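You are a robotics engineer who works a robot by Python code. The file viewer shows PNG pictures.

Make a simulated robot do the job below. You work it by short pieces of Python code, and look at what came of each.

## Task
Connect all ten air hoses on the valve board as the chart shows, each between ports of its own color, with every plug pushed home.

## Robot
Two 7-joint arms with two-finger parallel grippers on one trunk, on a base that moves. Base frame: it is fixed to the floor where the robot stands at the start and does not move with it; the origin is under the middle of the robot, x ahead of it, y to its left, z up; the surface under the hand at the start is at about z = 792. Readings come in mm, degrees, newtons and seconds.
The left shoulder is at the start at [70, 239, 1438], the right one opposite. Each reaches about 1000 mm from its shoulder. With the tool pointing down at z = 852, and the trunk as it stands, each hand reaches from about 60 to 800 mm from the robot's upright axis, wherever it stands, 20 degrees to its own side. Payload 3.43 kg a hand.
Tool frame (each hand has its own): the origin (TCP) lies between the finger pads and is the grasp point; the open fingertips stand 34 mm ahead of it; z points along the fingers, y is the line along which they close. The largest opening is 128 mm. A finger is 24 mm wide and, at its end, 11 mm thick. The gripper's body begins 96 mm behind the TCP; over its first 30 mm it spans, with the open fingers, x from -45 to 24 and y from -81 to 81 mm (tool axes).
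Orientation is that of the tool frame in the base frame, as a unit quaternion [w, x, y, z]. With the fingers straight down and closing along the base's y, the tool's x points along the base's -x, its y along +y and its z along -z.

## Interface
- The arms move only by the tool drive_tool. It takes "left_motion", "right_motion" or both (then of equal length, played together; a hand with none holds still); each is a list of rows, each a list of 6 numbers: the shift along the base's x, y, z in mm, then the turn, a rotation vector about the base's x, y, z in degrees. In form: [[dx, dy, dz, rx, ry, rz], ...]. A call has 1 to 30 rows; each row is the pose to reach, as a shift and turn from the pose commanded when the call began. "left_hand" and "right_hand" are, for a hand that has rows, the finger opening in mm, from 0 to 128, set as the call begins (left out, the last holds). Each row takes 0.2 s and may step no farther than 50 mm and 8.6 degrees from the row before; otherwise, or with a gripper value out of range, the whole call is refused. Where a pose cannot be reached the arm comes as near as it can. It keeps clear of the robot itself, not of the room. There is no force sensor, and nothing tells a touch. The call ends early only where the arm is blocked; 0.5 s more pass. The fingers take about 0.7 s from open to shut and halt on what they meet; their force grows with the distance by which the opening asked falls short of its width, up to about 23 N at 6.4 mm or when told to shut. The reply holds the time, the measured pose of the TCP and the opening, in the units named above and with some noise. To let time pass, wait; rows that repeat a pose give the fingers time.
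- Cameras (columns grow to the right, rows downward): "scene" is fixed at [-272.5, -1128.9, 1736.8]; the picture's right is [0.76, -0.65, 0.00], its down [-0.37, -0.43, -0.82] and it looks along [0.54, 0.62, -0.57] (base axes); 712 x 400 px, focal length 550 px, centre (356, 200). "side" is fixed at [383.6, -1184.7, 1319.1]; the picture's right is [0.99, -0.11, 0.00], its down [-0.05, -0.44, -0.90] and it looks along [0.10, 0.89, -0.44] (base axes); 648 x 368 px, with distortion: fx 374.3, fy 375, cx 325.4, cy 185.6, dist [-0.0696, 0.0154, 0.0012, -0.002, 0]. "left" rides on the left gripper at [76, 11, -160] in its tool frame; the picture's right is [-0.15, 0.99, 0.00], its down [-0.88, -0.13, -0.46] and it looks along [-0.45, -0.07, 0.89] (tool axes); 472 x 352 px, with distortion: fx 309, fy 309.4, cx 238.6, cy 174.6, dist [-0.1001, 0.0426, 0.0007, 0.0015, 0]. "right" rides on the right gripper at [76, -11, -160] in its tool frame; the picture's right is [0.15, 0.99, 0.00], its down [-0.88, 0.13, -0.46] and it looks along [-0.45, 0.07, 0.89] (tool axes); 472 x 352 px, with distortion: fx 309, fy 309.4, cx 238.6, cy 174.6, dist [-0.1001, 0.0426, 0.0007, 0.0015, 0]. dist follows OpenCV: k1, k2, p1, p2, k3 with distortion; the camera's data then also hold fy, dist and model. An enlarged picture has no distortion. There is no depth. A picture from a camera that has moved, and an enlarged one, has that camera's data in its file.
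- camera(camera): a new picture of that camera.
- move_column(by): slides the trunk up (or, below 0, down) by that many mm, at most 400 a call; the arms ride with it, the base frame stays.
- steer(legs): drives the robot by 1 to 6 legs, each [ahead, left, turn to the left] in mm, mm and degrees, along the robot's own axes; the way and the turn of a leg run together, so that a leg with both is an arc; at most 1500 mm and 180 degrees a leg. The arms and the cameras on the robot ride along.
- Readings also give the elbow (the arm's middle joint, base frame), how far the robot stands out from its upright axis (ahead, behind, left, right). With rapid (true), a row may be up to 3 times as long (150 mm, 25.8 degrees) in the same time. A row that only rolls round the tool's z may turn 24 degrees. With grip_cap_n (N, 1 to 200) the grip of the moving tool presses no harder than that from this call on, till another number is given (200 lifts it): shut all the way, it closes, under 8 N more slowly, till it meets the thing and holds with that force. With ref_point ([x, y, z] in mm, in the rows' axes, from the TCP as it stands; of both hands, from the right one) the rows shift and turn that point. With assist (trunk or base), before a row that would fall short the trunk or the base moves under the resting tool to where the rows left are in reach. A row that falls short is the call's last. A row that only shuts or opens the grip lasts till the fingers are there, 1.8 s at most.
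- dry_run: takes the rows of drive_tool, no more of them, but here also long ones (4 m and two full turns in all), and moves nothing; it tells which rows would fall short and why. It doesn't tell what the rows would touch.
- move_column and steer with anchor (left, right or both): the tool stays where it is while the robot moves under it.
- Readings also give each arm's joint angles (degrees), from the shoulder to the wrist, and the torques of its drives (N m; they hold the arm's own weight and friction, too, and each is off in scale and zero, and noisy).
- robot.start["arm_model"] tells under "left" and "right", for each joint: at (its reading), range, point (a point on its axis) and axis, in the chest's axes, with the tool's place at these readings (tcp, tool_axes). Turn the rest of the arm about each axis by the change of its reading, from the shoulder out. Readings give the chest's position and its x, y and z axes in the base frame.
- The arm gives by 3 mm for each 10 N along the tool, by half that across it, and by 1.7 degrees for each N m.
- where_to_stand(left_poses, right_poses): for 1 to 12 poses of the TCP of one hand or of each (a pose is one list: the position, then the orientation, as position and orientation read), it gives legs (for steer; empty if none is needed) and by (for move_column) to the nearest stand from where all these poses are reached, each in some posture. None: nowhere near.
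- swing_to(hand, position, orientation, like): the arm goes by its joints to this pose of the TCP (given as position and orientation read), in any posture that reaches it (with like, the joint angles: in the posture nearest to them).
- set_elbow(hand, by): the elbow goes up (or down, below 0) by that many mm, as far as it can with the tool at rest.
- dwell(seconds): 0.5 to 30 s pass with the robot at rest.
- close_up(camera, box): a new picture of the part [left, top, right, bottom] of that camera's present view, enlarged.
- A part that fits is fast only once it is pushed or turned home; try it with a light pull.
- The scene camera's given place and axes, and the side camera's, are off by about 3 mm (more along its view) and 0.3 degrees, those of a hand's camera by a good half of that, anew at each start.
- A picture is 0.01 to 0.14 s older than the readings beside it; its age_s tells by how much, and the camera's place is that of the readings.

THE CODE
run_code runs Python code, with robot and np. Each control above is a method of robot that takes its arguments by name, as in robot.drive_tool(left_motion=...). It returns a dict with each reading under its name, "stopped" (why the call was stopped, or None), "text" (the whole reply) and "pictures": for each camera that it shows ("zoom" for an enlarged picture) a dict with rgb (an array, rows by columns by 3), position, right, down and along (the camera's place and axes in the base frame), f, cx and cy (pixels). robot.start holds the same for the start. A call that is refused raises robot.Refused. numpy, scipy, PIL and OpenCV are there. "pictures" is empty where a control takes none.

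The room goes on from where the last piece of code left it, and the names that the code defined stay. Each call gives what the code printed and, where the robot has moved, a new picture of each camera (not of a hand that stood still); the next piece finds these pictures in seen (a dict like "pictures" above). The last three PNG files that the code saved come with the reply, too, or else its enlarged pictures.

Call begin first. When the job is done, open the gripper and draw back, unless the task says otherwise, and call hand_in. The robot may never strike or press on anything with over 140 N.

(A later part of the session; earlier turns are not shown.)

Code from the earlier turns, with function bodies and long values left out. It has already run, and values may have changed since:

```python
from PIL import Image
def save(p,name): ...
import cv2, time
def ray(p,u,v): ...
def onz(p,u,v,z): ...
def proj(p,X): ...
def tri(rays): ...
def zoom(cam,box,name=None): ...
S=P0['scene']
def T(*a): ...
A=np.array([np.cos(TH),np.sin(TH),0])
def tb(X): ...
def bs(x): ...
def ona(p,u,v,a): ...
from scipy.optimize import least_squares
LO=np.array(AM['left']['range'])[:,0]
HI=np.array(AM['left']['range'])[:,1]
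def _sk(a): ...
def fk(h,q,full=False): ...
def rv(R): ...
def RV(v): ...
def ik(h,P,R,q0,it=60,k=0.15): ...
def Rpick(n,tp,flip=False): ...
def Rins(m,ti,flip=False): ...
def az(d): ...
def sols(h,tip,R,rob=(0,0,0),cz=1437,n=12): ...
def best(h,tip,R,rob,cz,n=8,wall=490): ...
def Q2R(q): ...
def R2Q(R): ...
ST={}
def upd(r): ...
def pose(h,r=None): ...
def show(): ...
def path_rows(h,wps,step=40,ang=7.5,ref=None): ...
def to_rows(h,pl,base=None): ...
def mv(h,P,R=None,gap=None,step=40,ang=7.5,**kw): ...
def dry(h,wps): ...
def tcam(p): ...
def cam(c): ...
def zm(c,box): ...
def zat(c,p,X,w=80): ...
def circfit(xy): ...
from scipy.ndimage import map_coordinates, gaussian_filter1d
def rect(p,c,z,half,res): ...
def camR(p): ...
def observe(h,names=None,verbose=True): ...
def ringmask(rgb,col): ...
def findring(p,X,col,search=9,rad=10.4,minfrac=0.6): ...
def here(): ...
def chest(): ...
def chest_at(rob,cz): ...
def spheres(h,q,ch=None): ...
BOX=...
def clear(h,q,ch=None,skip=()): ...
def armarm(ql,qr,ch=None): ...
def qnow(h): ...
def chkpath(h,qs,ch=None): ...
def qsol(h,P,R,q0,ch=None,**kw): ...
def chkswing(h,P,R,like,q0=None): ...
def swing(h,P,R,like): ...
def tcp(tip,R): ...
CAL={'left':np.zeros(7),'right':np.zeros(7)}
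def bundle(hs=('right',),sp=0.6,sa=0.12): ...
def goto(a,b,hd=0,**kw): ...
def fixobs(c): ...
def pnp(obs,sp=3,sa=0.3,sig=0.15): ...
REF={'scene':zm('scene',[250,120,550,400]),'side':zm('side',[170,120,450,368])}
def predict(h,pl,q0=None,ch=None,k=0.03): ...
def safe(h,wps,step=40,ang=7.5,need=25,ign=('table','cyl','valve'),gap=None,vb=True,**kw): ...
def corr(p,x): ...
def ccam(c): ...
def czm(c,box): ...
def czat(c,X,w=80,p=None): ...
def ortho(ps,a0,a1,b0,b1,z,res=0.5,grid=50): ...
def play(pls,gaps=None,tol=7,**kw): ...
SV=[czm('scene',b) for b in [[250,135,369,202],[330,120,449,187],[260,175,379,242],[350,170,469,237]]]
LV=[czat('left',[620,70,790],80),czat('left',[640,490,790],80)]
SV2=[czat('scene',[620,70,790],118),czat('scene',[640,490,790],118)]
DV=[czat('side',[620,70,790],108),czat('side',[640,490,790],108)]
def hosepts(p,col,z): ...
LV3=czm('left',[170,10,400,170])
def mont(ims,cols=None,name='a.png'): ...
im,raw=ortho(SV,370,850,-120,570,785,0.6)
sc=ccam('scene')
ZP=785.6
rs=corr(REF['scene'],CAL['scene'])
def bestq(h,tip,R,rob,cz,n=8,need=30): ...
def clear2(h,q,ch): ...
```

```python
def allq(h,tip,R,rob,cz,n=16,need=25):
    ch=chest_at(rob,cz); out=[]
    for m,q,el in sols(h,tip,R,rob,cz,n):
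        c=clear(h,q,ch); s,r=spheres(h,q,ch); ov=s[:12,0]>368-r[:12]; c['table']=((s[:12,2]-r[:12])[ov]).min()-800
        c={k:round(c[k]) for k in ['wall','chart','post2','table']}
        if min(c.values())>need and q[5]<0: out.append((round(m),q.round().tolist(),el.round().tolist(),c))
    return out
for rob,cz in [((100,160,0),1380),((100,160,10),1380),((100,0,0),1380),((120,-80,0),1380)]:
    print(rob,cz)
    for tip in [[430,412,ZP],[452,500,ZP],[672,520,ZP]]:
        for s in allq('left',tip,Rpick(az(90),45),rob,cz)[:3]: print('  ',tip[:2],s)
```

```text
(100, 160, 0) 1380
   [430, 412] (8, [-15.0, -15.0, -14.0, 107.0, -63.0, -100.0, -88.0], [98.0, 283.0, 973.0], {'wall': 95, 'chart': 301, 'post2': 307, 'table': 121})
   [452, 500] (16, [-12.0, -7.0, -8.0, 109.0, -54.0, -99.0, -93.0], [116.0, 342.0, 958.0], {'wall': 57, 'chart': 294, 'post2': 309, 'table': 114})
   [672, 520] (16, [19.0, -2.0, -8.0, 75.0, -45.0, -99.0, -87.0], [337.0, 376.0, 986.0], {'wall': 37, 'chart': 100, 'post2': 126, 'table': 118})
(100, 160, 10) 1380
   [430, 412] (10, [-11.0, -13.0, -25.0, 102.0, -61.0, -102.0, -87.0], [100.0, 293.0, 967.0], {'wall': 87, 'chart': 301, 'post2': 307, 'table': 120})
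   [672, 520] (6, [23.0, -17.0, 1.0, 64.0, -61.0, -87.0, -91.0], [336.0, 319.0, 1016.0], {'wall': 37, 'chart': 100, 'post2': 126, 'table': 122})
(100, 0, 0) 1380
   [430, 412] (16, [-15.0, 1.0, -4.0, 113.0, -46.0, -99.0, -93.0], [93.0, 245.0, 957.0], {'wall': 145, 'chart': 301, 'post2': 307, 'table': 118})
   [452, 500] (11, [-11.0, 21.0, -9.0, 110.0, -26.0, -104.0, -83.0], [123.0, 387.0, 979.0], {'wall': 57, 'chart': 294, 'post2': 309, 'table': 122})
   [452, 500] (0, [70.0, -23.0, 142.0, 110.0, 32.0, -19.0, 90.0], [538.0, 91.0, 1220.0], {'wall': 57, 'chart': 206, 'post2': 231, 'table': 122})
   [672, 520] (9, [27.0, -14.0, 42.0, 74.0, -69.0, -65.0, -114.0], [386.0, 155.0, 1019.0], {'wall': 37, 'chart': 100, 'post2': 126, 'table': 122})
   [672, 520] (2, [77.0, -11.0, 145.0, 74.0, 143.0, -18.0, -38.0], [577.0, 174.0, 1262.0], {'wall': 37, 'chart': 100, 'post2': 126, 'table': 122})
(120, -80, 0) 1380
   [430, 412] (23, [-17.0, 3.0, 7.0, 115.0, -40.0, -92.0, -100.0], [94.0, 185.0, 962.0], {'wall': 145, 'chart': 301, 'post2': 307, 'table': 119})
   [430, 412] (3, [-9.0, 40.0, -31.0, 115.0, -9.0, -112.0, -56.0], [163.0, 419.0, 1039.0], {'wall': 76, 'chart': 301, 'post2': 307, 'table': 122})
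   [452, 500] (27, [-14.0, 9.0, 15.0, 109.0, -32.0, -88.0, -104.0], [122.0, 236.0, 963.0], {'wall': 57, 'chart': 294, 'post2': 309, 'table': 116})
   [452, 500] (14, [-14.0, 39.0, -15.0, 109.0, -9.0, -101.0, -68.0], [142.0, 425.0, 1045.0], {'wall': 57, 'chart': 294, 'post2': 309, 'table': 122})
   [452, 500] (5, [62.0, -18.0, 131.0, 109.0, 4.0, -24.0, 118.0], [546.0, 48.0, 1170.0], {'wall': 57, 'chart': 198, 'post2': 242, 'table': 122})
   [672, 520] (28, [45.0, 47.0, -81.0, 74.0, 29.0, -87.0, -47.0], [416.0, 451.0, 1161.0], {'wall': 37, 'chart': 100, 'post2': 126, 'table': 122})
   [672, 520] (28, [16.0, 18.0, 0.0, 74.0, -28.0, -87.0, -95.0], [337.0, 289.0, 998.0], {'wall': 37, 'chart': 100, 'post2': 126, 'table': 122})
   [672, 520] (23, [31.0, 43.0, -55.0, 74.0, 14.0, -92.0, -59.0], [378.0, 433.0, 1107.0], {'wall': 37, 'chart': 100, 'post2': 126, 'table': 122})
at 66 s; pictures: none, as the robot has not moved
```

```python
def interp(wps,step=40,ang=7.5):
    P,R=wps[0]; out=[]
    for (P1,R1) in wps[1:]:
        w=rv(R1@R.T); n=max(1,int(np.ceil(max(np.linalg.norm(P1-P)/step,np.degrees(np.linalg.norm(w))/ang))))
        for i in range(1,n+1): out.append((P+(P1-P)*i/n,RV(np.degrees(w*i/n))@R))
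        P,R=P1,R1
    return out
def sim(h,q0,wps,ch,qo,label=''):
    o,Rc=ch; P,R=fk(h,q0); pl=interp([(o+Rc@P,Rc@R)]+wps); qs,e=predict(h,pl,q0,ch,k=0.1)
    return rep(h,[q0]+qs,ch,qo,label,e)
def rep(h,qs,ch,qo,label,e=0):
    m={}
    for q in qs:
        c=clear(h,q,ch); c['arm']=armarm(q,qo,ch) if h=='left' else armarm(qo,q,ch)
        for k in c: m[k]=min(m.get(k,1e9),c[k])
    qs=np.array(qs); print(label,h,qs[-1].round(),'err',round(e,1),'marg',np.minimum(qs-LO,HI-qs).min().round(),'minJ6',np.abs(qs[:,5]).min().round(),{k:round(v) for k,v in m.items() if v<80})
    return qs[-1]
def lin(q0,q1,n=20): return [np.array(q0)+(np.array(q1)-np.array(q0))*t for t in np.linspace(0,1,n)]
CZ=1380
chP=chest_at((110,185,5),CZ); chQ=chest_at((120,-80,0),CZ)
QLP=np.array([-20,0,0,135,-20,-75,-95.])
P,R=fk('left',QLP); print(P+[0,0,CZ],R[:,2],R[:,0])
Rp=Rpick(az(-90),45);Rv=Rpick(az(-90),0);Rr=Rins(az(-90),45)
for a,b in [(395,110),(452,60),(670,80),(730,60)]:
    print(a,b)
    tip=np.array([a,b,790.])
    q,e=qsol('right',tcp(tip+[0,0,80],Rp),Rp,[66,4,-130,104,78,-98,30],chP)
    rep('right',lin([34,66,-44,100,107,-70,-71],q),chP,QLP,'swing',e)
    q=sim('right',q,[(tcp(tip,Rp),Rp)],chP,QLP,'down')
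    q=sim('right',q,[(tcp(tip+[0,20,70],Rp),Rp),(tcp(tip+[0,40,110],Rv),Rv)],chP,QLP,'up')
    o,Rc=chP;P,R=fk('right',q);P=o+Rc@P;R=Rc@R; qs=[]
    for t in np.linspace(0,1,10):
        ch=chest_at(np.array([110,185,5])*(1-t)+np.array([120,-80,0])*t,CZ); q,e=qsol('right',P,R,q,ch,it=12,k=0.1); qs.append(q)
    q=rep('right',qs[-1:],chQ,QLP,'base',e)
    q=sim('right',q,[(tcp(tip+[0,40,130],Rr),Rr)],chQ,QLP,'pitch')
```

```text
[414.86 318.59 912.15] [ 0.62  0.33 -0.71] [-0.08  0.93  0.36]
395 110
swing right [  70.   -7. -128.  107.   87. -100.   39.] err 0.0 marg 15.0 minJ6 70.0 {'chart': 69, 'post1': 77, 'arm': 42}
down right [  61.   -6. -130.   96.   79.  -99.   33.] err 0.0 marg 15.0 minJ6 99.0 {'table': 4, 'arm': 42}
up right [  72.   17. -118.  138.   53.  -82.   42.] err 0.0 marg 6.0 minJ6 82.0 {'table': 4, 'arm': 24}
base right [  64.  -19. -106.   98.   65.  -87.   31.] err 0.0 marg 4.0 minJ6 87.0 {'arm': -58}
pitch right [  49.    9. -102.  121.   26.  -55.   30.] err 0.0 marg 4.0 minJ6 55.0 {'arm': -62}
452 60
swing right [  73.    1. -129.  109.   83.  -99.   32.] err 0.0 marg 16.0 minJ6 70.0 {'chart': 69, 'post1': 77, 'table': 75}
down right [  64.    1. -131.   97.   76.  -97.   27.] err 0.0 marg 16.0 minJ6 97.0 {'table': 4, 'cyl': 74}
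up right [  74.   29. -117.  135.   55.  -77.   29.] err 0.0 marg 9.0 minJ6 77.0 {'table': 4, 'cyl': 74}
base right [  68.  -10. -106.  102.   67.  -84.   26.] err 0.0 marg 13.0 minJ6 84.0 {'arm': -40}
pitch right [  53.   18. -100.  121.   34.  -48.   21.] err 0.0 marg 13.0 minJ6 48.0 {'arm': -40}
670 80
swing right [  76.    2. -123.   74.   79.  -99.   -5.] err 0.0 marg 16.0 minJ6 70.0 {'chart': 46, 'post1': 59, 'post2': 64, 'table': 41, 'cyl': 65, 'valve': 77}
down right [  66.   -2. -123.   61.   73.  -95.  -10.] err 0.0 marg 16.0 minJ6 95.0 {'chart': 58, 'post2': 64, 'table': 4, 'valve': 77}
up right [  77.   28. -105.  101.   74.  -72.   -8.] err 0.0 marg 14.0 minJ6 72.0 {'chart': 58, 'post2': 64, 'table': 4, 'valve': 77}
base right [ 72. -12. -99.  64.  76. -78. -11.] err 0.0 marg 11.0 minJ6 78.0 {'chart': 58, 'post2': 77, 'arm': 48}
pitch right [ 58.  13. -86.  87.  76. -42. -24.] err 0.0 marg 11.0 minJ6 42.0 {'chart': 58, 'post2': 77, 'arm': 48}
730 60
swing right [  74.    2. -120.   63.   75.  -99.  -16.] err 0.0 marg 16.0 minJ6 70.0 {'chart': -2, 'post1': 47, 'post2': 4, 'table': 24, 'cyl': 41, 'valve': 48}
down right [  65.   -2. -120.   47.   69.  -94.  -22.] err 0.0 marg 16.0 minJ6 94.0 {'chart': -2, 'post2': 4, 'table': 4, 'valve': 56}
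up right [  75.   28. -101.   90.   77.  -73.  -20.] err 0.0 marg 15.0 minJ6 73.0 {'chart': -2, 'post2': 4, 'table': 4, 'valve': 56}
base right [ 72. -13. -98.  53.  78. -77. -22.] err 0.0 marg 10.0 minJ6 77.0 {'chart': -2, 'post2': 55}
pitch right [ 58.  12. -81.  76.  86. -46. -39.] err 0.0 marg 10.0 minJ6 46.0 {'chart': -2, 'post1': 39, 'post2': 55}
at 66 s; pictures: none, as the robot has not moved
```

```python
for rob,cz in [((60,-60,0),1400),((120,-60,0),1350)]:
    print(rob,cz)
    for tip in [[452,60,ZP],[720,60,ZP]]:
        for s in allq('left',tip,Rpick(az(-90),45),rob,cz)[:3]: print('  L',tip[:2],s)
    for tip in [[452,500,ZP],[720,500,ZP],[500,200,ZP]]:
        for s in allq('right',tip,Rpick(az(90),45),rob,cz,need=20)[:3]: print('  R',tip[:2],s)
show()
```

```text
(60, -60, 0) 1400
  L [452, 60] (10, [68.0, 41.0, -137.0, 102.0, -132.0, -6.0, -3.0], [431.0, 447.0, 1251.0], {'wall': 48, 'chart': 277, 'post2': 282, 'table': 121})
  L [452, 60] (1, [70.0, -22.0, 141.0, 102.0, -59.0, -87.0, -13.0], [501.0, 40.0, 1236.0], {'wall': 257, 'chart': 243, 'post2': 282, 'table': 122})
  R [500, 200] (19, [64.0, -3.0, -128.0, 77.0, 31.0, -9.0, -139.0], [502.0, -249.0, 1194.0], {'wall': 357, 'chart': 229, 'post2': 251, 'table': 121})
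  R [500, 200] (19, [18.0, -4.0, -51.0, 77.0, 44.0, -58.0, 131.0], [279.0, -245.0, 1002.0], {'wall': 357, 'chart': 229, 'post2': 251, 'table': 121})
  R [500, 200] (12, [67.0, -7.0, -135.0, 77.0, -8.0, -7.0, -93.0], [511.0, -227.0, 1218.0], {'wall': 357, 'chart': 229, 'post2': 251, 'table': 121})
(120, -60, 0) 1350
  L [452, 60] (27, [-12.0, 29.0, -15.0, 117.0, 65.0, -77.0, 112.0], [140.0, 381.0, 974.0], {'wall': 114, 'chart': 277, 'post2': 282, 'table': 120})
  L [452, 60] (1, [73.0, -22.0, 145.0, 117.0, -60.0, -90.0, -25.0], [569.0, 37.0, 1211.0], {'wall': 257, 'chart': 175, 'post2': 228, 'table': 122})
  R [500, 200] (25, [62.0, 2.0, -120.0, 93.0, 26.0, -24.0, -139.0], [561.0, -283.0, 1137.0], {'wall': 357, 'chart': 204, 'post2': 251, 'table': 121})
  R [500, 200] (20, [11.0, -3.0, -51.0, 93.0, 35.0, -67.0, 139.0], [289.0, -252.0, 936.0], {'wall': 357, 'chart': 229, 'post2': 251, 'table': 89})
left tcp [ 681.6  199.6 1086.5] tip [ 678.7  199.4 1052.6] z [-0.08 -0.   -1.  ] x [-1.   -0.01  0.08] gap 128.1 q [  64.   39.  -66.   93.   74. -100.   48.] el [ 449.  428. 1293.]
right tcp [ 581.1 -407.7 1074.1] tip [ 581.  -385.9 1048. ] z [-0.    0.64 -0.77] x [ 0.   -0.77 -0.64] gap 127.9 q [ 34.  66. -44. 100. 107. -70. -72.] el [ 262. -683. 1291.]
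robot [ 61.1 -58.4] 0.2 chest z 1437.6 t 65.8
at 66 s; pictures: none, as the robot has not moved
```

```python
Rp=Rpick(az(-90),45)
safe('left',[(tcp([520,120,1000],Rpick(az(-120),20)),Rpick(az(-120),20)),(tcp([452,62,880],Rp),Rp)],gap=24)
r=upd(robot.move_column(by=-50,anchor='left')); show()
upd(robot.dwell(seconds=0.5))
z=czat('left',[452,60,ZP],150); save(z,'a.png')
```

```text
NOT MOVED left {'wall': -9, 'chart': 83, 'post2': 78, 'table': 98, 'cyl': 98} err 0.0 [ 21.  52. -61. 112.  80. -44. 125.]
left tcp [ 681.6  199.9 1087. ] tip [ 678.8  199.9 1053.1] z [-0.08 -0.   -1.  ] x [-1.   -0.    0.08] gap 128.1 q [  68.   40.  -65.   94.   77. -104.   50.] el [ 458.  435. 1271.]
right tcp [ 581.1 -407.9 1025. ] tip [ 581.1 -386.1  998.9] z [-0.    0.64 -0.77] x [ 0.   -0.77 -0.64] gap 127.9 q [ 34.  66. -44. 100. 107. -70. -72.] el [ 260. -680. 1240.]
robot [ 61.1 -58.4] 0.2 chest z 1387.8 t 67.3
at 68 s; pictures: scene, right, side, a.png
```

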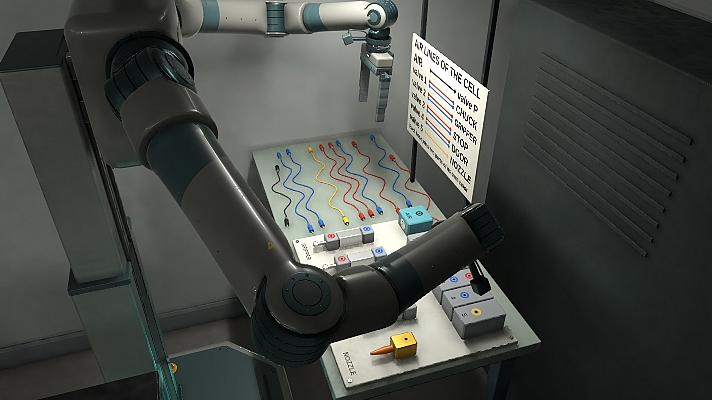

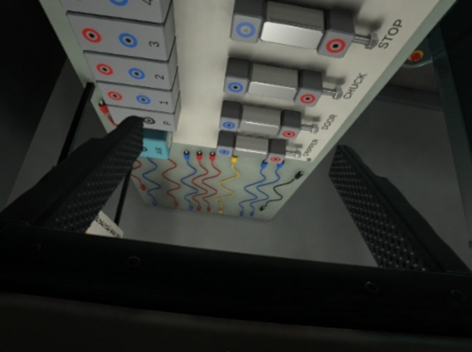

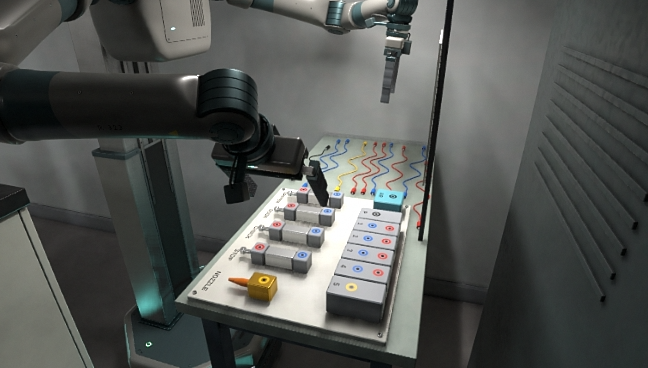

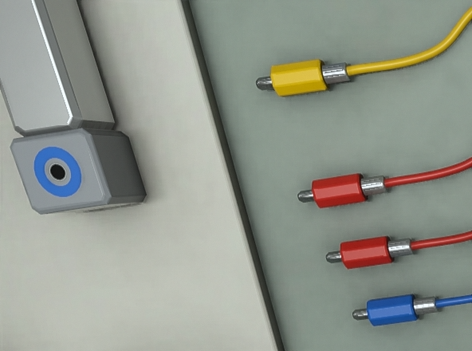

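```python
R=Rpick(az(-120),25)
safe('left',[(tcp([600,60,950],R),R)],gap=24)
goto(90,-130)
upd(robot.set_elbow(hand='left',by=-100)); show()
ok=safe('left',[(tcp([452,62,870],Rp),Rp)],gap=24); show()
upd(robot.dwell(seconds=0.5))
z=czat('left',[452,60,ZP],150); save(z,'a.png')
```

```text
left pred [ 55.  37. -67.  97.  86. -83. 113.] got [ 52.  36. -62.  97.  83. -87. 112.] {'wall': 66, 'chart': 67, 'post2': 66} el [ 426.  409. 1174.]
base [  89.8 -132.4    0. ] [660.0, 299.0, 550.0, 703.0]
left tcp [636.8  -0.7 982.3] tip [629.3 -13.1 951.6] z [-0.22 -0.37 -0.9 ] x [-0.46 -0.78  0.43] gap 24.1 q [  35.   21.  -30.   97.   64. -112.  105.] el [ 416.  249. 1074.]
right tcp [ 608.4 -482.6 1024.6] tip [ 608.4 -460.8  998.5] z [ 0.    0.64 -0.77] x [-0.   -0.77 -0.64] gap 127.9 q [ 34.  66. -44. 100. 107. -70. -72.] el [ 291. -750. 1242.]
robot [  89.8 -132.5] 0.0 chest z 1388.5 t 73.8
left pred [-10.  38.  -9. 118.  77. -79. 112.] got [ -9.  42. -13. 117.  78. -74. 113.] {'chart': 94, 'table': 87, 'cyl': 88, 'valve': 119} el [ 141.  393. 1062.]
left tcp [451.1  85.9 892.8] tip [450.9  62.  868.7] z [-0.   -0.7  -0.71] x [-0.   -0.71  0.7 ] gap 24.1 q [ -9.  42. -13. 117.  78. -74. 113.] el [ 141.  393. 1062.]
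right tcp [ 608.  -480.7 1023.7] tip [ 608.1 -458.9  997.6] z [ 0.    0.64 -0.77] x [-0.   -0.77 -0.64] gap 127.9 q [ 35.  66. -45. 100. 107. -71. -72.] el [ 288. -751. 1240.]
robot [  89.8 -132.5] 0.0 chest z 1388.2 t 76.3
at 77 s; pictures: scene, right, left, side, a.png
```

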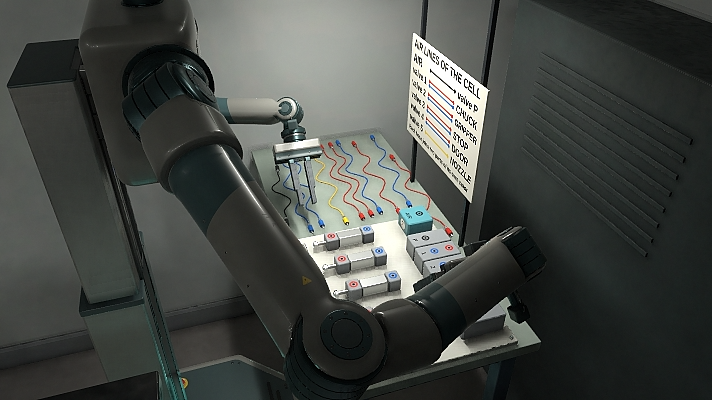

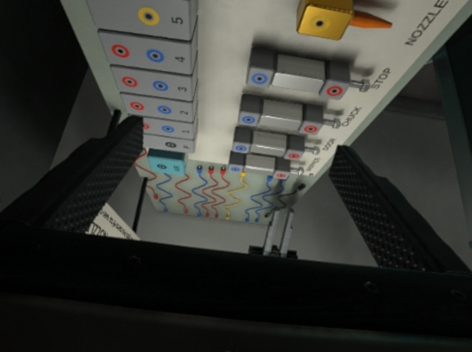

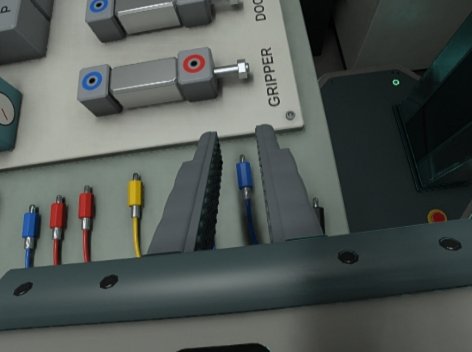

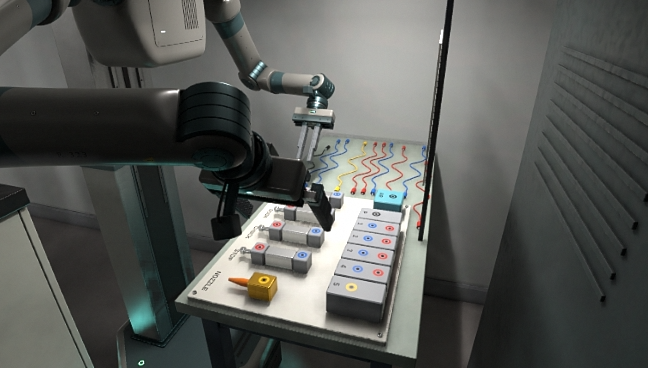

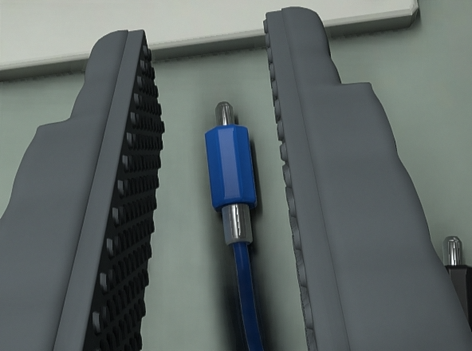

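```python
from scipy.spatial import ConvexHull
def pj(p,X):
    if p.get('dist') is not None: return proj(p,X)
    d=(np.atleast_2d(X)-p['position'])@np.stack([p['right'],p['down'],p['along']],1); return d[:,:2]/d[:,2:]*p['f']+[p['cx'],p['cy']]
_h=np.radians(np.arange(6)*60)
BODY=np.array([[r*np.sin(t),r*np.cos(t),z] for z,r in [(-12,5.9),(-11.4,6.5),(11.4,6.5),(12,5.9)] for t in _h])
_c=np.radians(np.arange(16)*22.5)
NOSE=np.array([[r*np.sin(t),r*np.cos(t),z] for z,r in [(12,2.8),(19,2.8),(21,1.6)] for t in _c])
FERR=np.array([[r*np.sin(t),r*np.cos(t),z] for z,r in [(-12,3.8),(-24,3.8)] for t in _c])
def plugR(n,y):
    n=np.array(n,float)/np.linalg.norm(n); y=np.array(y,float)-n*(n@y); y/=np.linalg.norm(y); return np.stack([np.cross(y,n),y,n],1)
def fingers(h):
    P,R=pose(h); g=ST[h+'_finger_gap']/2
    return [(P,R,np.array([-12.6,g-.8,-96]),np.array([12.6,g+13,34.6])),(P,R,np.array([-12.6,-g-13,-96]),np.array([12.6,-g+.8,34.6]))]
def hidden(o,X,boxes):
    m=np.zeros(len(X),bool)
    for P,R,lo,hi in boxes:
        a=(o-P)@R; d=(X-P)@R-a; d[np.abs(d)<1e-9]=1e-9
        t1=(lo-a)/d;t2=(hi-a)/d; tn=np.minimum(t1,t2).max(1); tf=np.maximum(t1,t2).min(1); m|=(tn<tf)&(tn<1.0)&(tf>0)
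    return m
def colv(rgb,col):
    f=cv2.GaussianBlur(rgb.astype(np.float32),(0,0),0.8); r,g,b=f[...,0],f[...,1],f[...,2]; s=r+g+b+30
    return {'r':(r-g)/s,'b':(b-r)/s,'y':((r+g)/2-b)/s,'k':-np.log(s)/3}[col]
def fitplug(views,C,R,col,sig=(3,3,3,5,5,5),boxes=(),Fr=None,its=(4,2.5,1.5,1,1)):
    Fr=R if Fr is None else Fr; sig=np.array(sig,float); x=np.zeros(6); C=np.array(C,float)
    V=[colv(p['rgb'],col) for p in views]
    def ps(x): return C+Fr@x[:3],RV(Fr@x[3:])@R
    for rng_ in its:
        c,r=ps(x); data=[]
        for p,v in zip(views,V):
            X=c+BODY@r.T; uv=pj(p,X); hv=ConvexHull(uv).vertices; sc=p['f']/((c-p['position'])@p['along']); L=[];N=[]
            for i,j in zip(hv,np.roll(hv,-1)):
                e=uv[j]-uv[i]; l=np.linalg.norm(e); n=int(l/sc/0.5)
                if n<3: continue
                nr=np.array([e[1],-e[0]])/l
                if nr@(uv[i]-uv.mean(0))<0:nr=-nr
                for t in (np.arange(n)+.5)/n: L.append(BODY[i]*(1-t)+BODY[j]*t);N.append(nr)
            L=np.array(L);N=np.array(N); X=c+L@r.T; q=pj(p,X); ok=~hidden(p['position'],X,boxes)
            for M in (NOSE,FERR):
                if col=='k' or (c+r@M.mean(0)-c)@(p['position']-c)>0:
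                    hl=cv2.convexHull(pj(p,c+M@r.T).astype(np.float32)); ok&=np.array([cv2.pointPolygonTest(hl,(float(a),float(b)),True)<-0.6*sc for a,b in q])
            s=np.arange(-rng_*sc-3,rng_*sc+3,0.25); pts=q[:,None]+s[None,:,None]*N[:,None]
            pr=map_coordinates(v,[pts[...,1],pts[...,0]],order=1,mode='nearest'); d=-gaussian_filter1d(pr,3,axis=1,order=1)*4
            k=d.argmax(1); st=d.max(1); ok&=(st>0.015)&(k>0)&(k<len(s)-1)
            data.append((p,L[ok],N[ok],pts[np.arange(len(k)),k][ok],sc))
        def res(x):
            c,r=ps(x); return np.concatenate([((pj(p,c+L@r.T)-E)*N).sum(1)/sc/0.3 for p,L,N,E,sc in data if len(L)]+[np.zeros(0)])
        def tot(x):
            e=res(x); e=np.sign(e)*np.sqrt(2*np.log1p(e*e/2)); return np.r_[e,x/sig]
        s=least_squares(tot,x); x=s.x
    c,r=ps(x); e=res(x)*0.3; sd=np.sqrt(np.diag(np.linalg.inv(s.jac.T@s.jac)))
    return c,r,dict(x=x.round(2),sd=sd.round(2),n=[len(d[1]) for d in data],med=np.median(np.abs(e)).round(2) if len(e) else None,inl=(np.abs(e)<0.3).mean().round(2) if len(e) else 0)
def overlay(p,c=None,r=None,h=None,port=None,k=2):
    im=cv2.resize(np.clip((p['rgb']/255.)**0.75*270,0,255).astype(np.uint8),None,fx=k,fy=k,interpolation=cv2.INTER_CUBIC)
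    def poly(X,col,hull=True):
        uv=((pj(p,X)+.5)*k-.5).astype(np.float32)
        if hull: uv=cv2.convexHull(uv)[:,0]
        cv2.polylines(im,[np.round(uv*16).astype(np.int32)],True,col,1,cv2.LINE_AA,4)
    if c is not None:
        for M in (BODY,NOSE,FERR): poly(c+M@r.T,(0,255,0))
    if h:
        P,R=pose(h); g=ST[h+'_finger_gap']/2
        for s in (1,-1): poly(P+np.array([[-12,s*g,0],[-12,s*g,34],[12,s*g,34],[12,s*g,0]])@R.T,(255,255,0),False)
    if port is not None:
        t=np.linspace(0,2*np.pi,40)
        for rr in (10.3,3.5): poly(port+np.c_[rr*np.cos(t),rr*np.sin(t),0*t],(255,0,255),False)
    return im
z=czat('left',[452,62,ZP],100)
C,Rg,info=fitplug([z],[452,60,ZP],plugR([0,-1,0],A*0+[1,0,0]),'b',sig=(0.01,4,4,5,0.01,0.01),boxes=fingers('left')); print(C,Rg[:,2],info)
C2,Rg2,info=fitplug([z],C,Rg,'b',sig=(5,4,4,5,3,3),boxes=fingers('left')); print(C2,Rg2[:,2],info)
Image.fromarray(overlay(z,C,Rg,'left')).save('a.png')
```

```text
[453.01  57.61 785.6 ] [-0. -1.  0.] {'x': array([ 0.  ,  1.01,  2.39,  0.12, -0.  , -0.  ]), 'sd': array([0.01, 0.03, 0.07, 0.28, 0.01, 0.01]), 'n': [116], 'med': np.float64(0.01), 'inl': np.float64(0.93)}
[453.1   56.75 783.25] [-0.   -1.    0.03] {'x': array([ 2.35,  0.1 ,  0.86,  0.09, -1.97,  0.68]), 'sd': array([1.22, 0.06, 0.45, 0.3 , 1.92, 2.52]), 'n': [115], 'med': np.float64(0.05), 'inl': np.float64(0.96)}
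at 77 s; pictures: a.png
```

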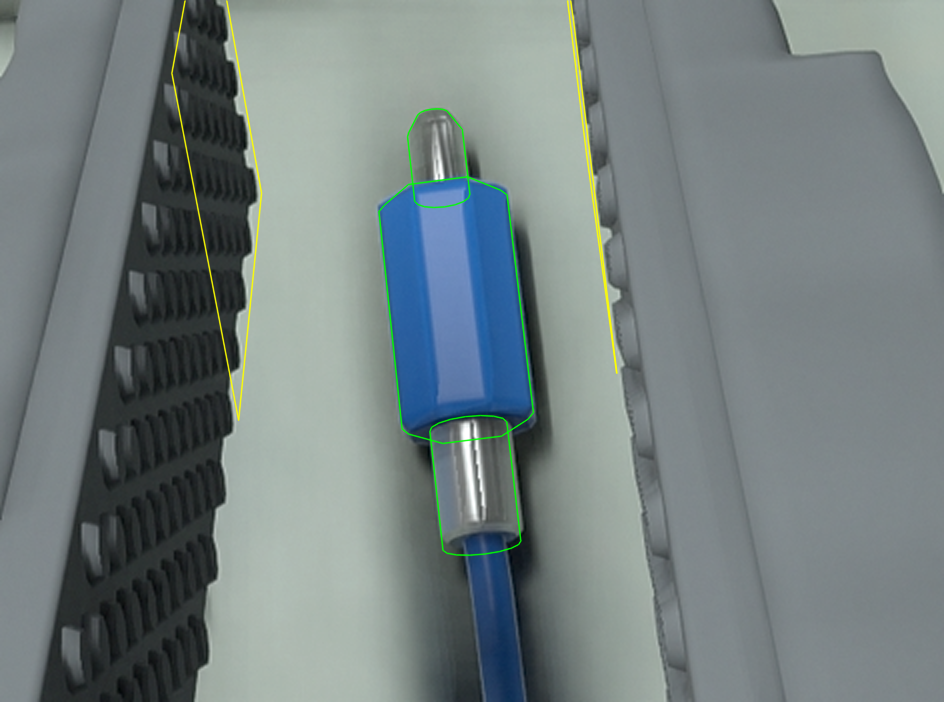

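```python
def fine(h,P,R,tol=0.35,n=3):
    for i in range(n):
        p,r=pose(h)
        if np.linalg.norm(p-P)<tol and np.degrees(np.linalg.norm(rv(R@r.T)))<0.3: break
        play({h:[(P,R)]*2})
    return pose(h)[0]-P
def grasp_pose(C,n,tp=45,nA=-7.5,zA=780.2,up=0):
    n=np.array([n[0],n[1],0]);n/=np.linalg.norm(n); R=Rpick(n,tp)
    Apt=np.array(C)+nA*n; Apt[2]=zA+up
    return Apt-R@[-12,0,34],R
P,R=grasp_pose(C,Rg[:,2],up=18)
mv('left',P,R,gap=22,step=20); print(fine('left',P,R))
z=czat('left',C,110)
C,Rg,info=fitplug([z],C,Rg,'b',sig=(0.01,4,4,5,0.01,0.01),boxes=fingers('left')); print(C,Rg[:,2],info)
C2,Rg2,info=fitplug([z],C,Rg,'b',sig=(5,4,4,5,.1,.1),boxes=fingers('left')); print(C2,Rg2[:,2],info)
o1=overlay(z,C,Rg,'left')
P,R=grasp_pose(C,Rg[:,2],up=1.5)
mv('left',P,R,step=6); print(fine('left',P,R))
z=czat('left',C,110)
C3,Rg3,info=fitplug([z],C,Rg,'b',sig=(5,4,4,5,.1,.1),boxes=fingers('left')); print(C3,Rg3[:,2],info)
mont([o1,overlay(z,C,Rg,'left')]); 
mont([czat('scene',C,118),czat('side',C,108)],name='b.png')
```

```text
[ 0.03 -0.29 -1.63]
[453.55  57.89 785.6 ] [-0.01 -1.    0.  ] {'x': array([-0.  ,  0.54, -0.28,  0.5 , -0.  ,  0.  ]), 'sd': array([0.01, 0.03, 0.08, 0.3 , 0.01, 0.01]), 'n': [114], 'med': np.float64(0.08), 'inl': np.float64(0.91)}
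[453.33  59.62 789.34] [-0.01 -1.    0.  ] {'x': array([-3.74, -0.23, -1.73,  0.06, -0.01, -0.  ]), 'sd': array([0.84, 0.06, 0.37, 0.3 , 0.1 , 0.1 ]), 'n': [114], 'med': np.float64(0.07), 'inl': np.float64(0.93)}
[ 0.32  0.83 -0.03]
[452.73  59.59 785.88] [-0. -1.  0.] {'x': array([-0.28, -0.84, -1.69, -0.37, -0.01, -0.  ]), 'sd': array([0.84, 0.05, 0.41, 0.28, 0.1 , 0.1 ]), 'n': [114], 'med': np.float64(0.04), 'inl': np.float64(0.89)}
at 84 s; pictures: scene, left, side, a.png, b.png
```

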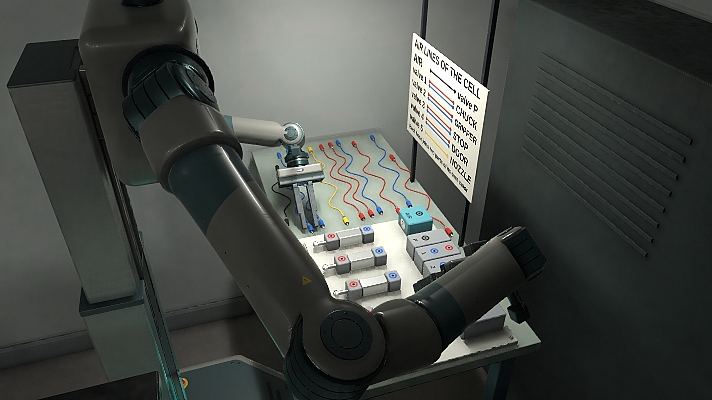

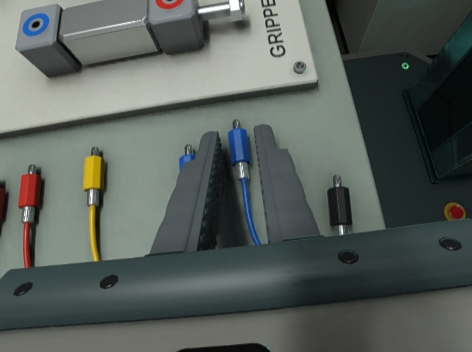

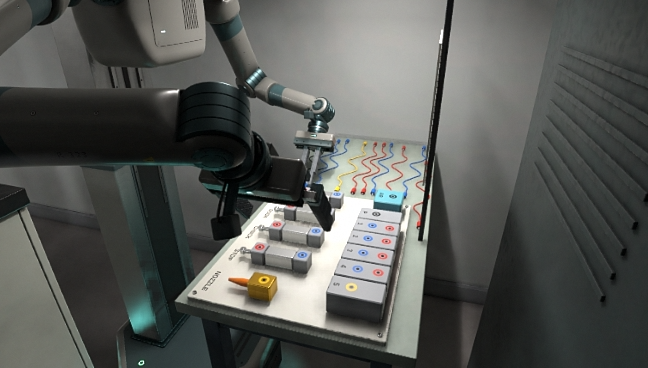

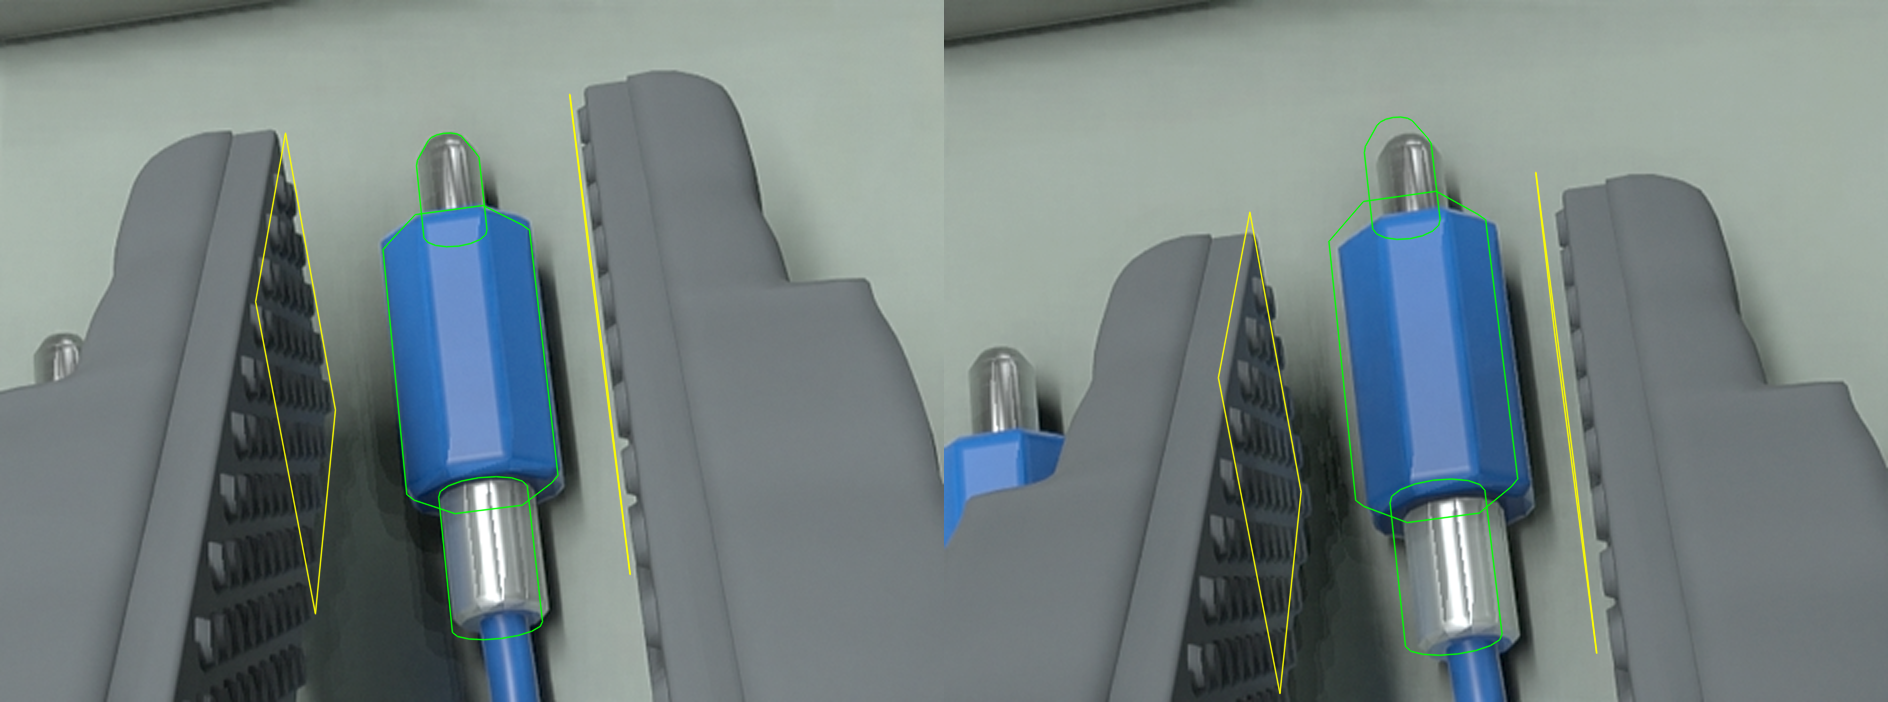

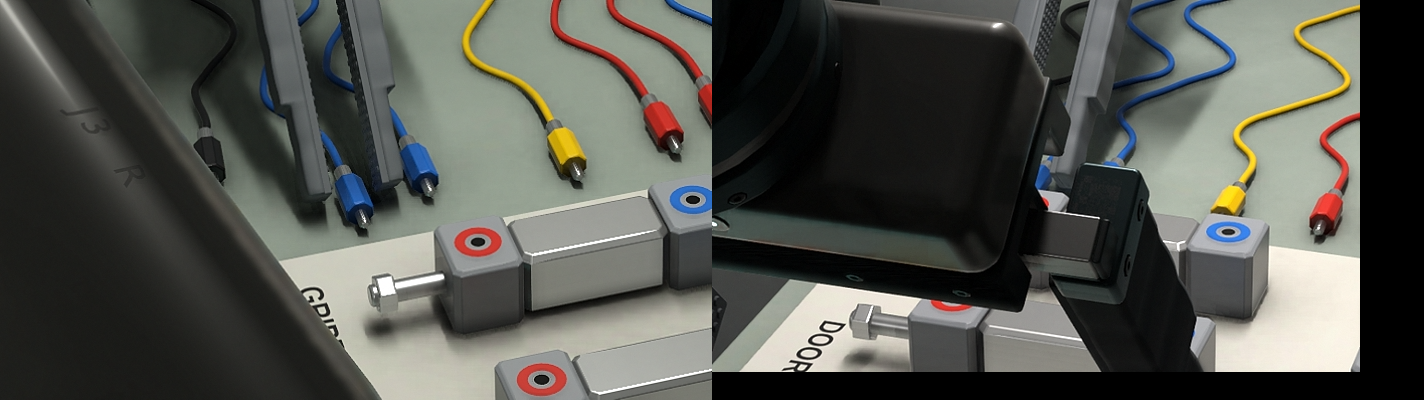

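```python
def settle(t=0.5): return upd(robot.dwell(seconds=t))
def fine(h,P,R,tol=0.4,n=3):
    for i in range(n):
        settle(); p,r=pose(h)
        if np.linalg.norm(p-P)<tol and np.degrees(np.linalg.norm(rv(R@r.T)))<0.3: return p-P
        play({h:[(P,R)]*2})
    settle(); return pose(h)[0]-P
settle(1.0)
z=czat('left',C,110)
C,Rg,info=fitplug([z],C,Rg,'b',sig=(0.01,4,4,5,0.01,0.01),boxes=fingers('left')); print(C,Rg[:,2],info)
P,R=grasp_pose(C,Rg[:,2]); print(pose('left')[0]-P)
print(fine('left',P,R,n=1))
z=czat('left',C,110)
C,Rg,info=fitplug([z],C,Rg,'b',sig=(0.01,4,4,5,0.01,0.01),boxes=fingers('left')); print(C,Rg[:,2],info)
o1=overlay(z,C,Rg,'left')
def grip(h,g,n=3,**kw):
    return upd(robot.drive_tool(**{h+'_motion':[[0]*6]*n,h+'_hand':float(g)},**kw))
grip('left',0); settle(); print(ST['left_finger_gap'],pose('left')[0]-P)
z=czat('left',C,110)
C3,Rg3,info=fitplug([z],C,Rg,'b',sig=(1,2,2,3,3,15),boxes=[]); print(C3,Rg3[:,2],info)
mont([o1,overlay(z,C3,Rg3,'left')])
```

```text
[452.71  59.47 785.6 ] [-0. -1.  0.] {'x': array([-0.  , -0.86, -1.57, -0.41, -0.  , -0.  ]), 'sd': array([0.01, 0.03, 0.08, 0.28, 0.01, 0.01]), 'n': [114], 'med': np.float64(0.03), 'inl': np.float64(0.88)}
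[ 1.51 -0.67  1.57]
[-1.26  0.77  0.57]
[454.59  58.05 785.6 ] [-0.01 -1.    0.  ] {'x': array([-0.  ,  1.88,  1.42,  0.34, -0.  ,  0.  ]), 'sd': array([0.01, 0.03, 0.08, 0.3 , 0.01, 0.01]), 'n': [114], 'med': np.float64(0.1), 'inl': np.float64(0.89)}
12.0 [-1.45  0.69  0.37]
[453.57  58.09 785.38] [-0.04 -1.    0.06] {'x': array([  0.22,  -1.02,  -0.03,   2.17,  -3.01, -23.05]), 'sd': array([0.83, 0.06, 0.42, 0.77, 2.43, 0.8 ]), 'n': [117], 'med': np.float64(0.13), 'inl': np.float64(0.82)}
at 88 s; pictures: scene, left, side, a.png
```

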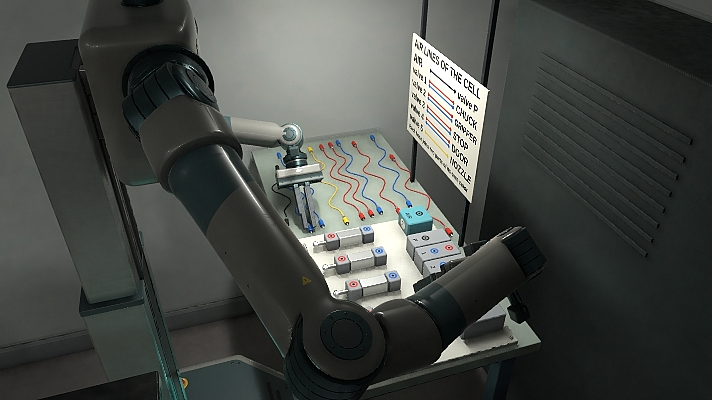

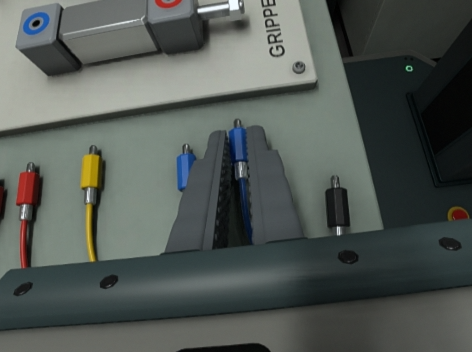

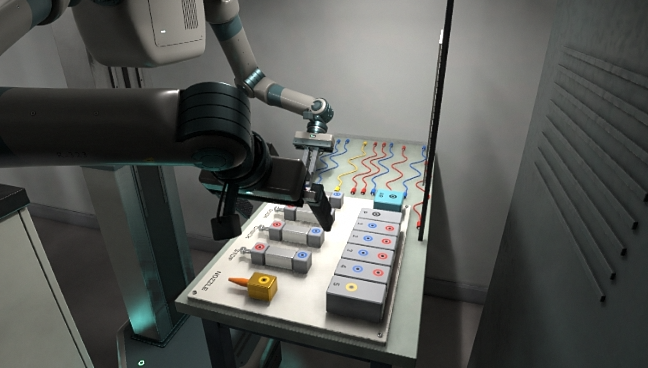

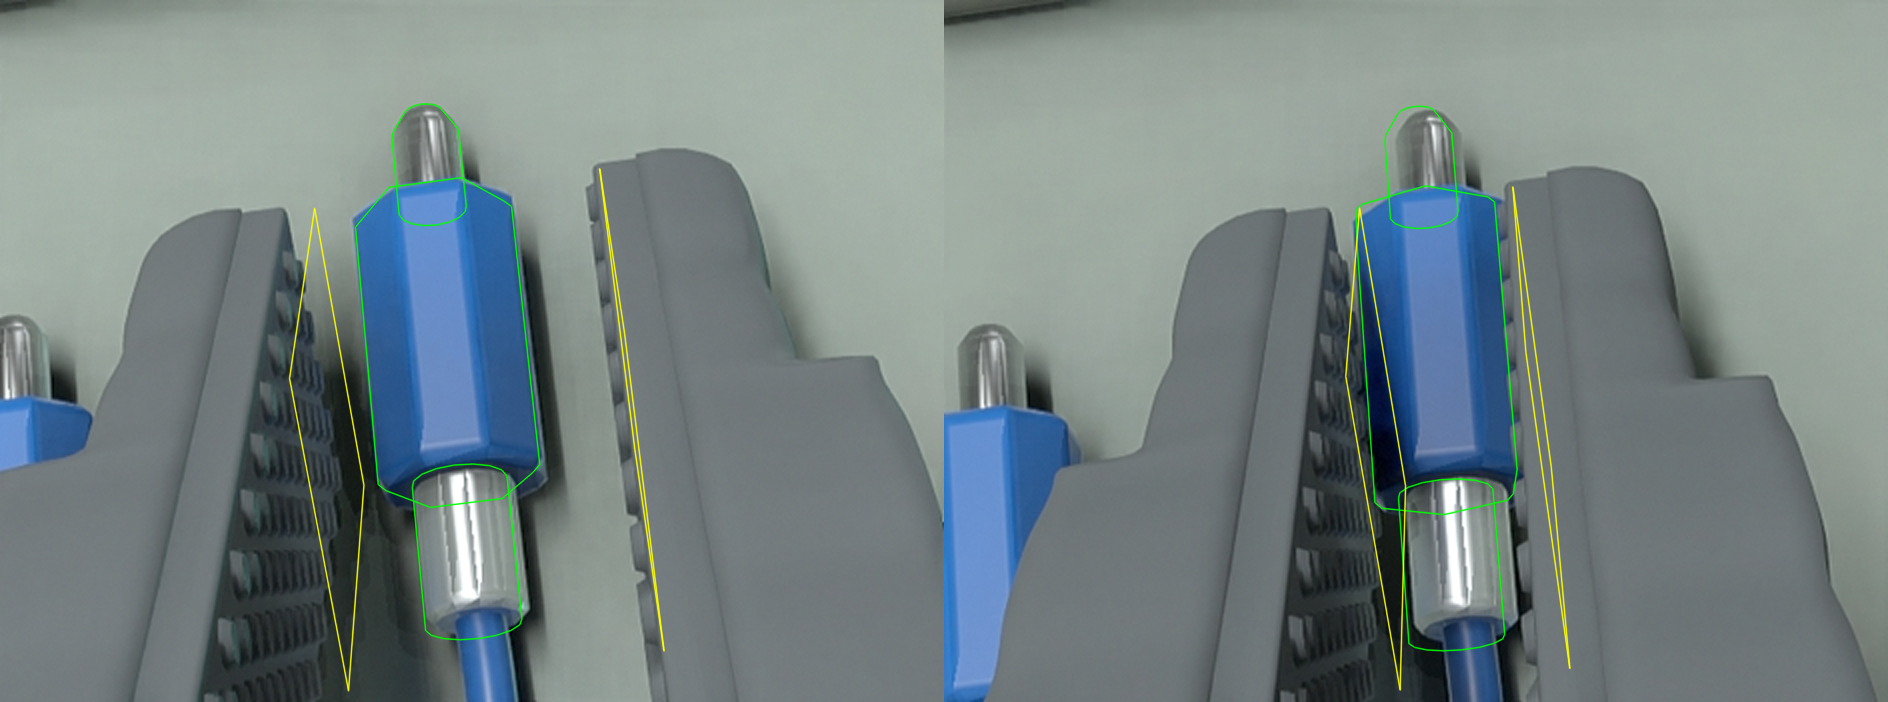

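```python
def rel(h,p):
    P,R=pose(h); return ((p['position']-P)@R).round(2),(np.degrees(rv(R.T@camR(p)))).round(2)
for i in range(2):
    settle()
    for h in ['left','right']:
        p=cam(h); z=zm(h,[190,100,300,182]); print(h,ST[h+'_position'],ST[h+'_orientation'],rel(h,p),rel(h,z),z['f'],z['cx'],z['cy'])
print(rel('left',tcam(seen['left'])))
r=robot.drive_tool(left_motion=[[0,0,3,0,0,0]]); upd(r); print(r['pictures'].keys()); 
for k in r['pictures']:
    if k=='left': print(rel('left',tcam(r['pictures'][k])))
settle(); print(rel('left',cam('left')), pose('left')[0])
```

```text
left [448.5, -97.4, 813.1] [-0.32, -0.51, 0.769, -0.215] (array([  76.82,   10.65, -160.36]), array([-20.06, -23.28,  96.4 ])) (array([  76.82,   10.65, -160.36]), array([-20.06, -23.28,  96.4 ])) 1311.5 208.7 319.1
right [375.2, -678.1, 1023.8] [0.285, -0.52, 0.783, 0.189] (array([  76.28,  -11.47, -159.89]), array([-22.25, -19.17,  79.96])) (array([  76.28,  -11.47, -159.89]), array([-22.25, -19.17,  79.96])) 1311.5 208.7 319.1
left [448.5, -97.4, 813.1] [-0.32, -0.51, 0.769, -0.215] (array([  76.82,   10.65, -160.36]), array([-20.06, -23.28,  96.4 ])) (array([  76.82,   10.65, -160.36]), array([-20.06, -23.28,  96.4 ])) 1311.5 208.7 319.1
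right [375.2, -678.1, 1023.8] [0.285, -0.52, 0.783, 0.189] (array([  76.28,  -11.47, -159.89]), array([-22.25, -19.17,  79.96])) (array([  76.28,  -11.47, -159.89]), array([-22.25, -19.17,  79.96])) 1311.5 208.7 319.1
(array([  76.82,   10.65, -160.36]), array([-20.07, -23.27,  96.4 ]))
dict_keys([])
(array([  74.81,   12.98, -159.48]), array([-20.02, -23.25,  96.33])) [453.32  82.64 817.1 ]
at 90 s; pictures: scene, left, side, 303_zoom.png, 306_zoom.png, 308_zoom.png
```

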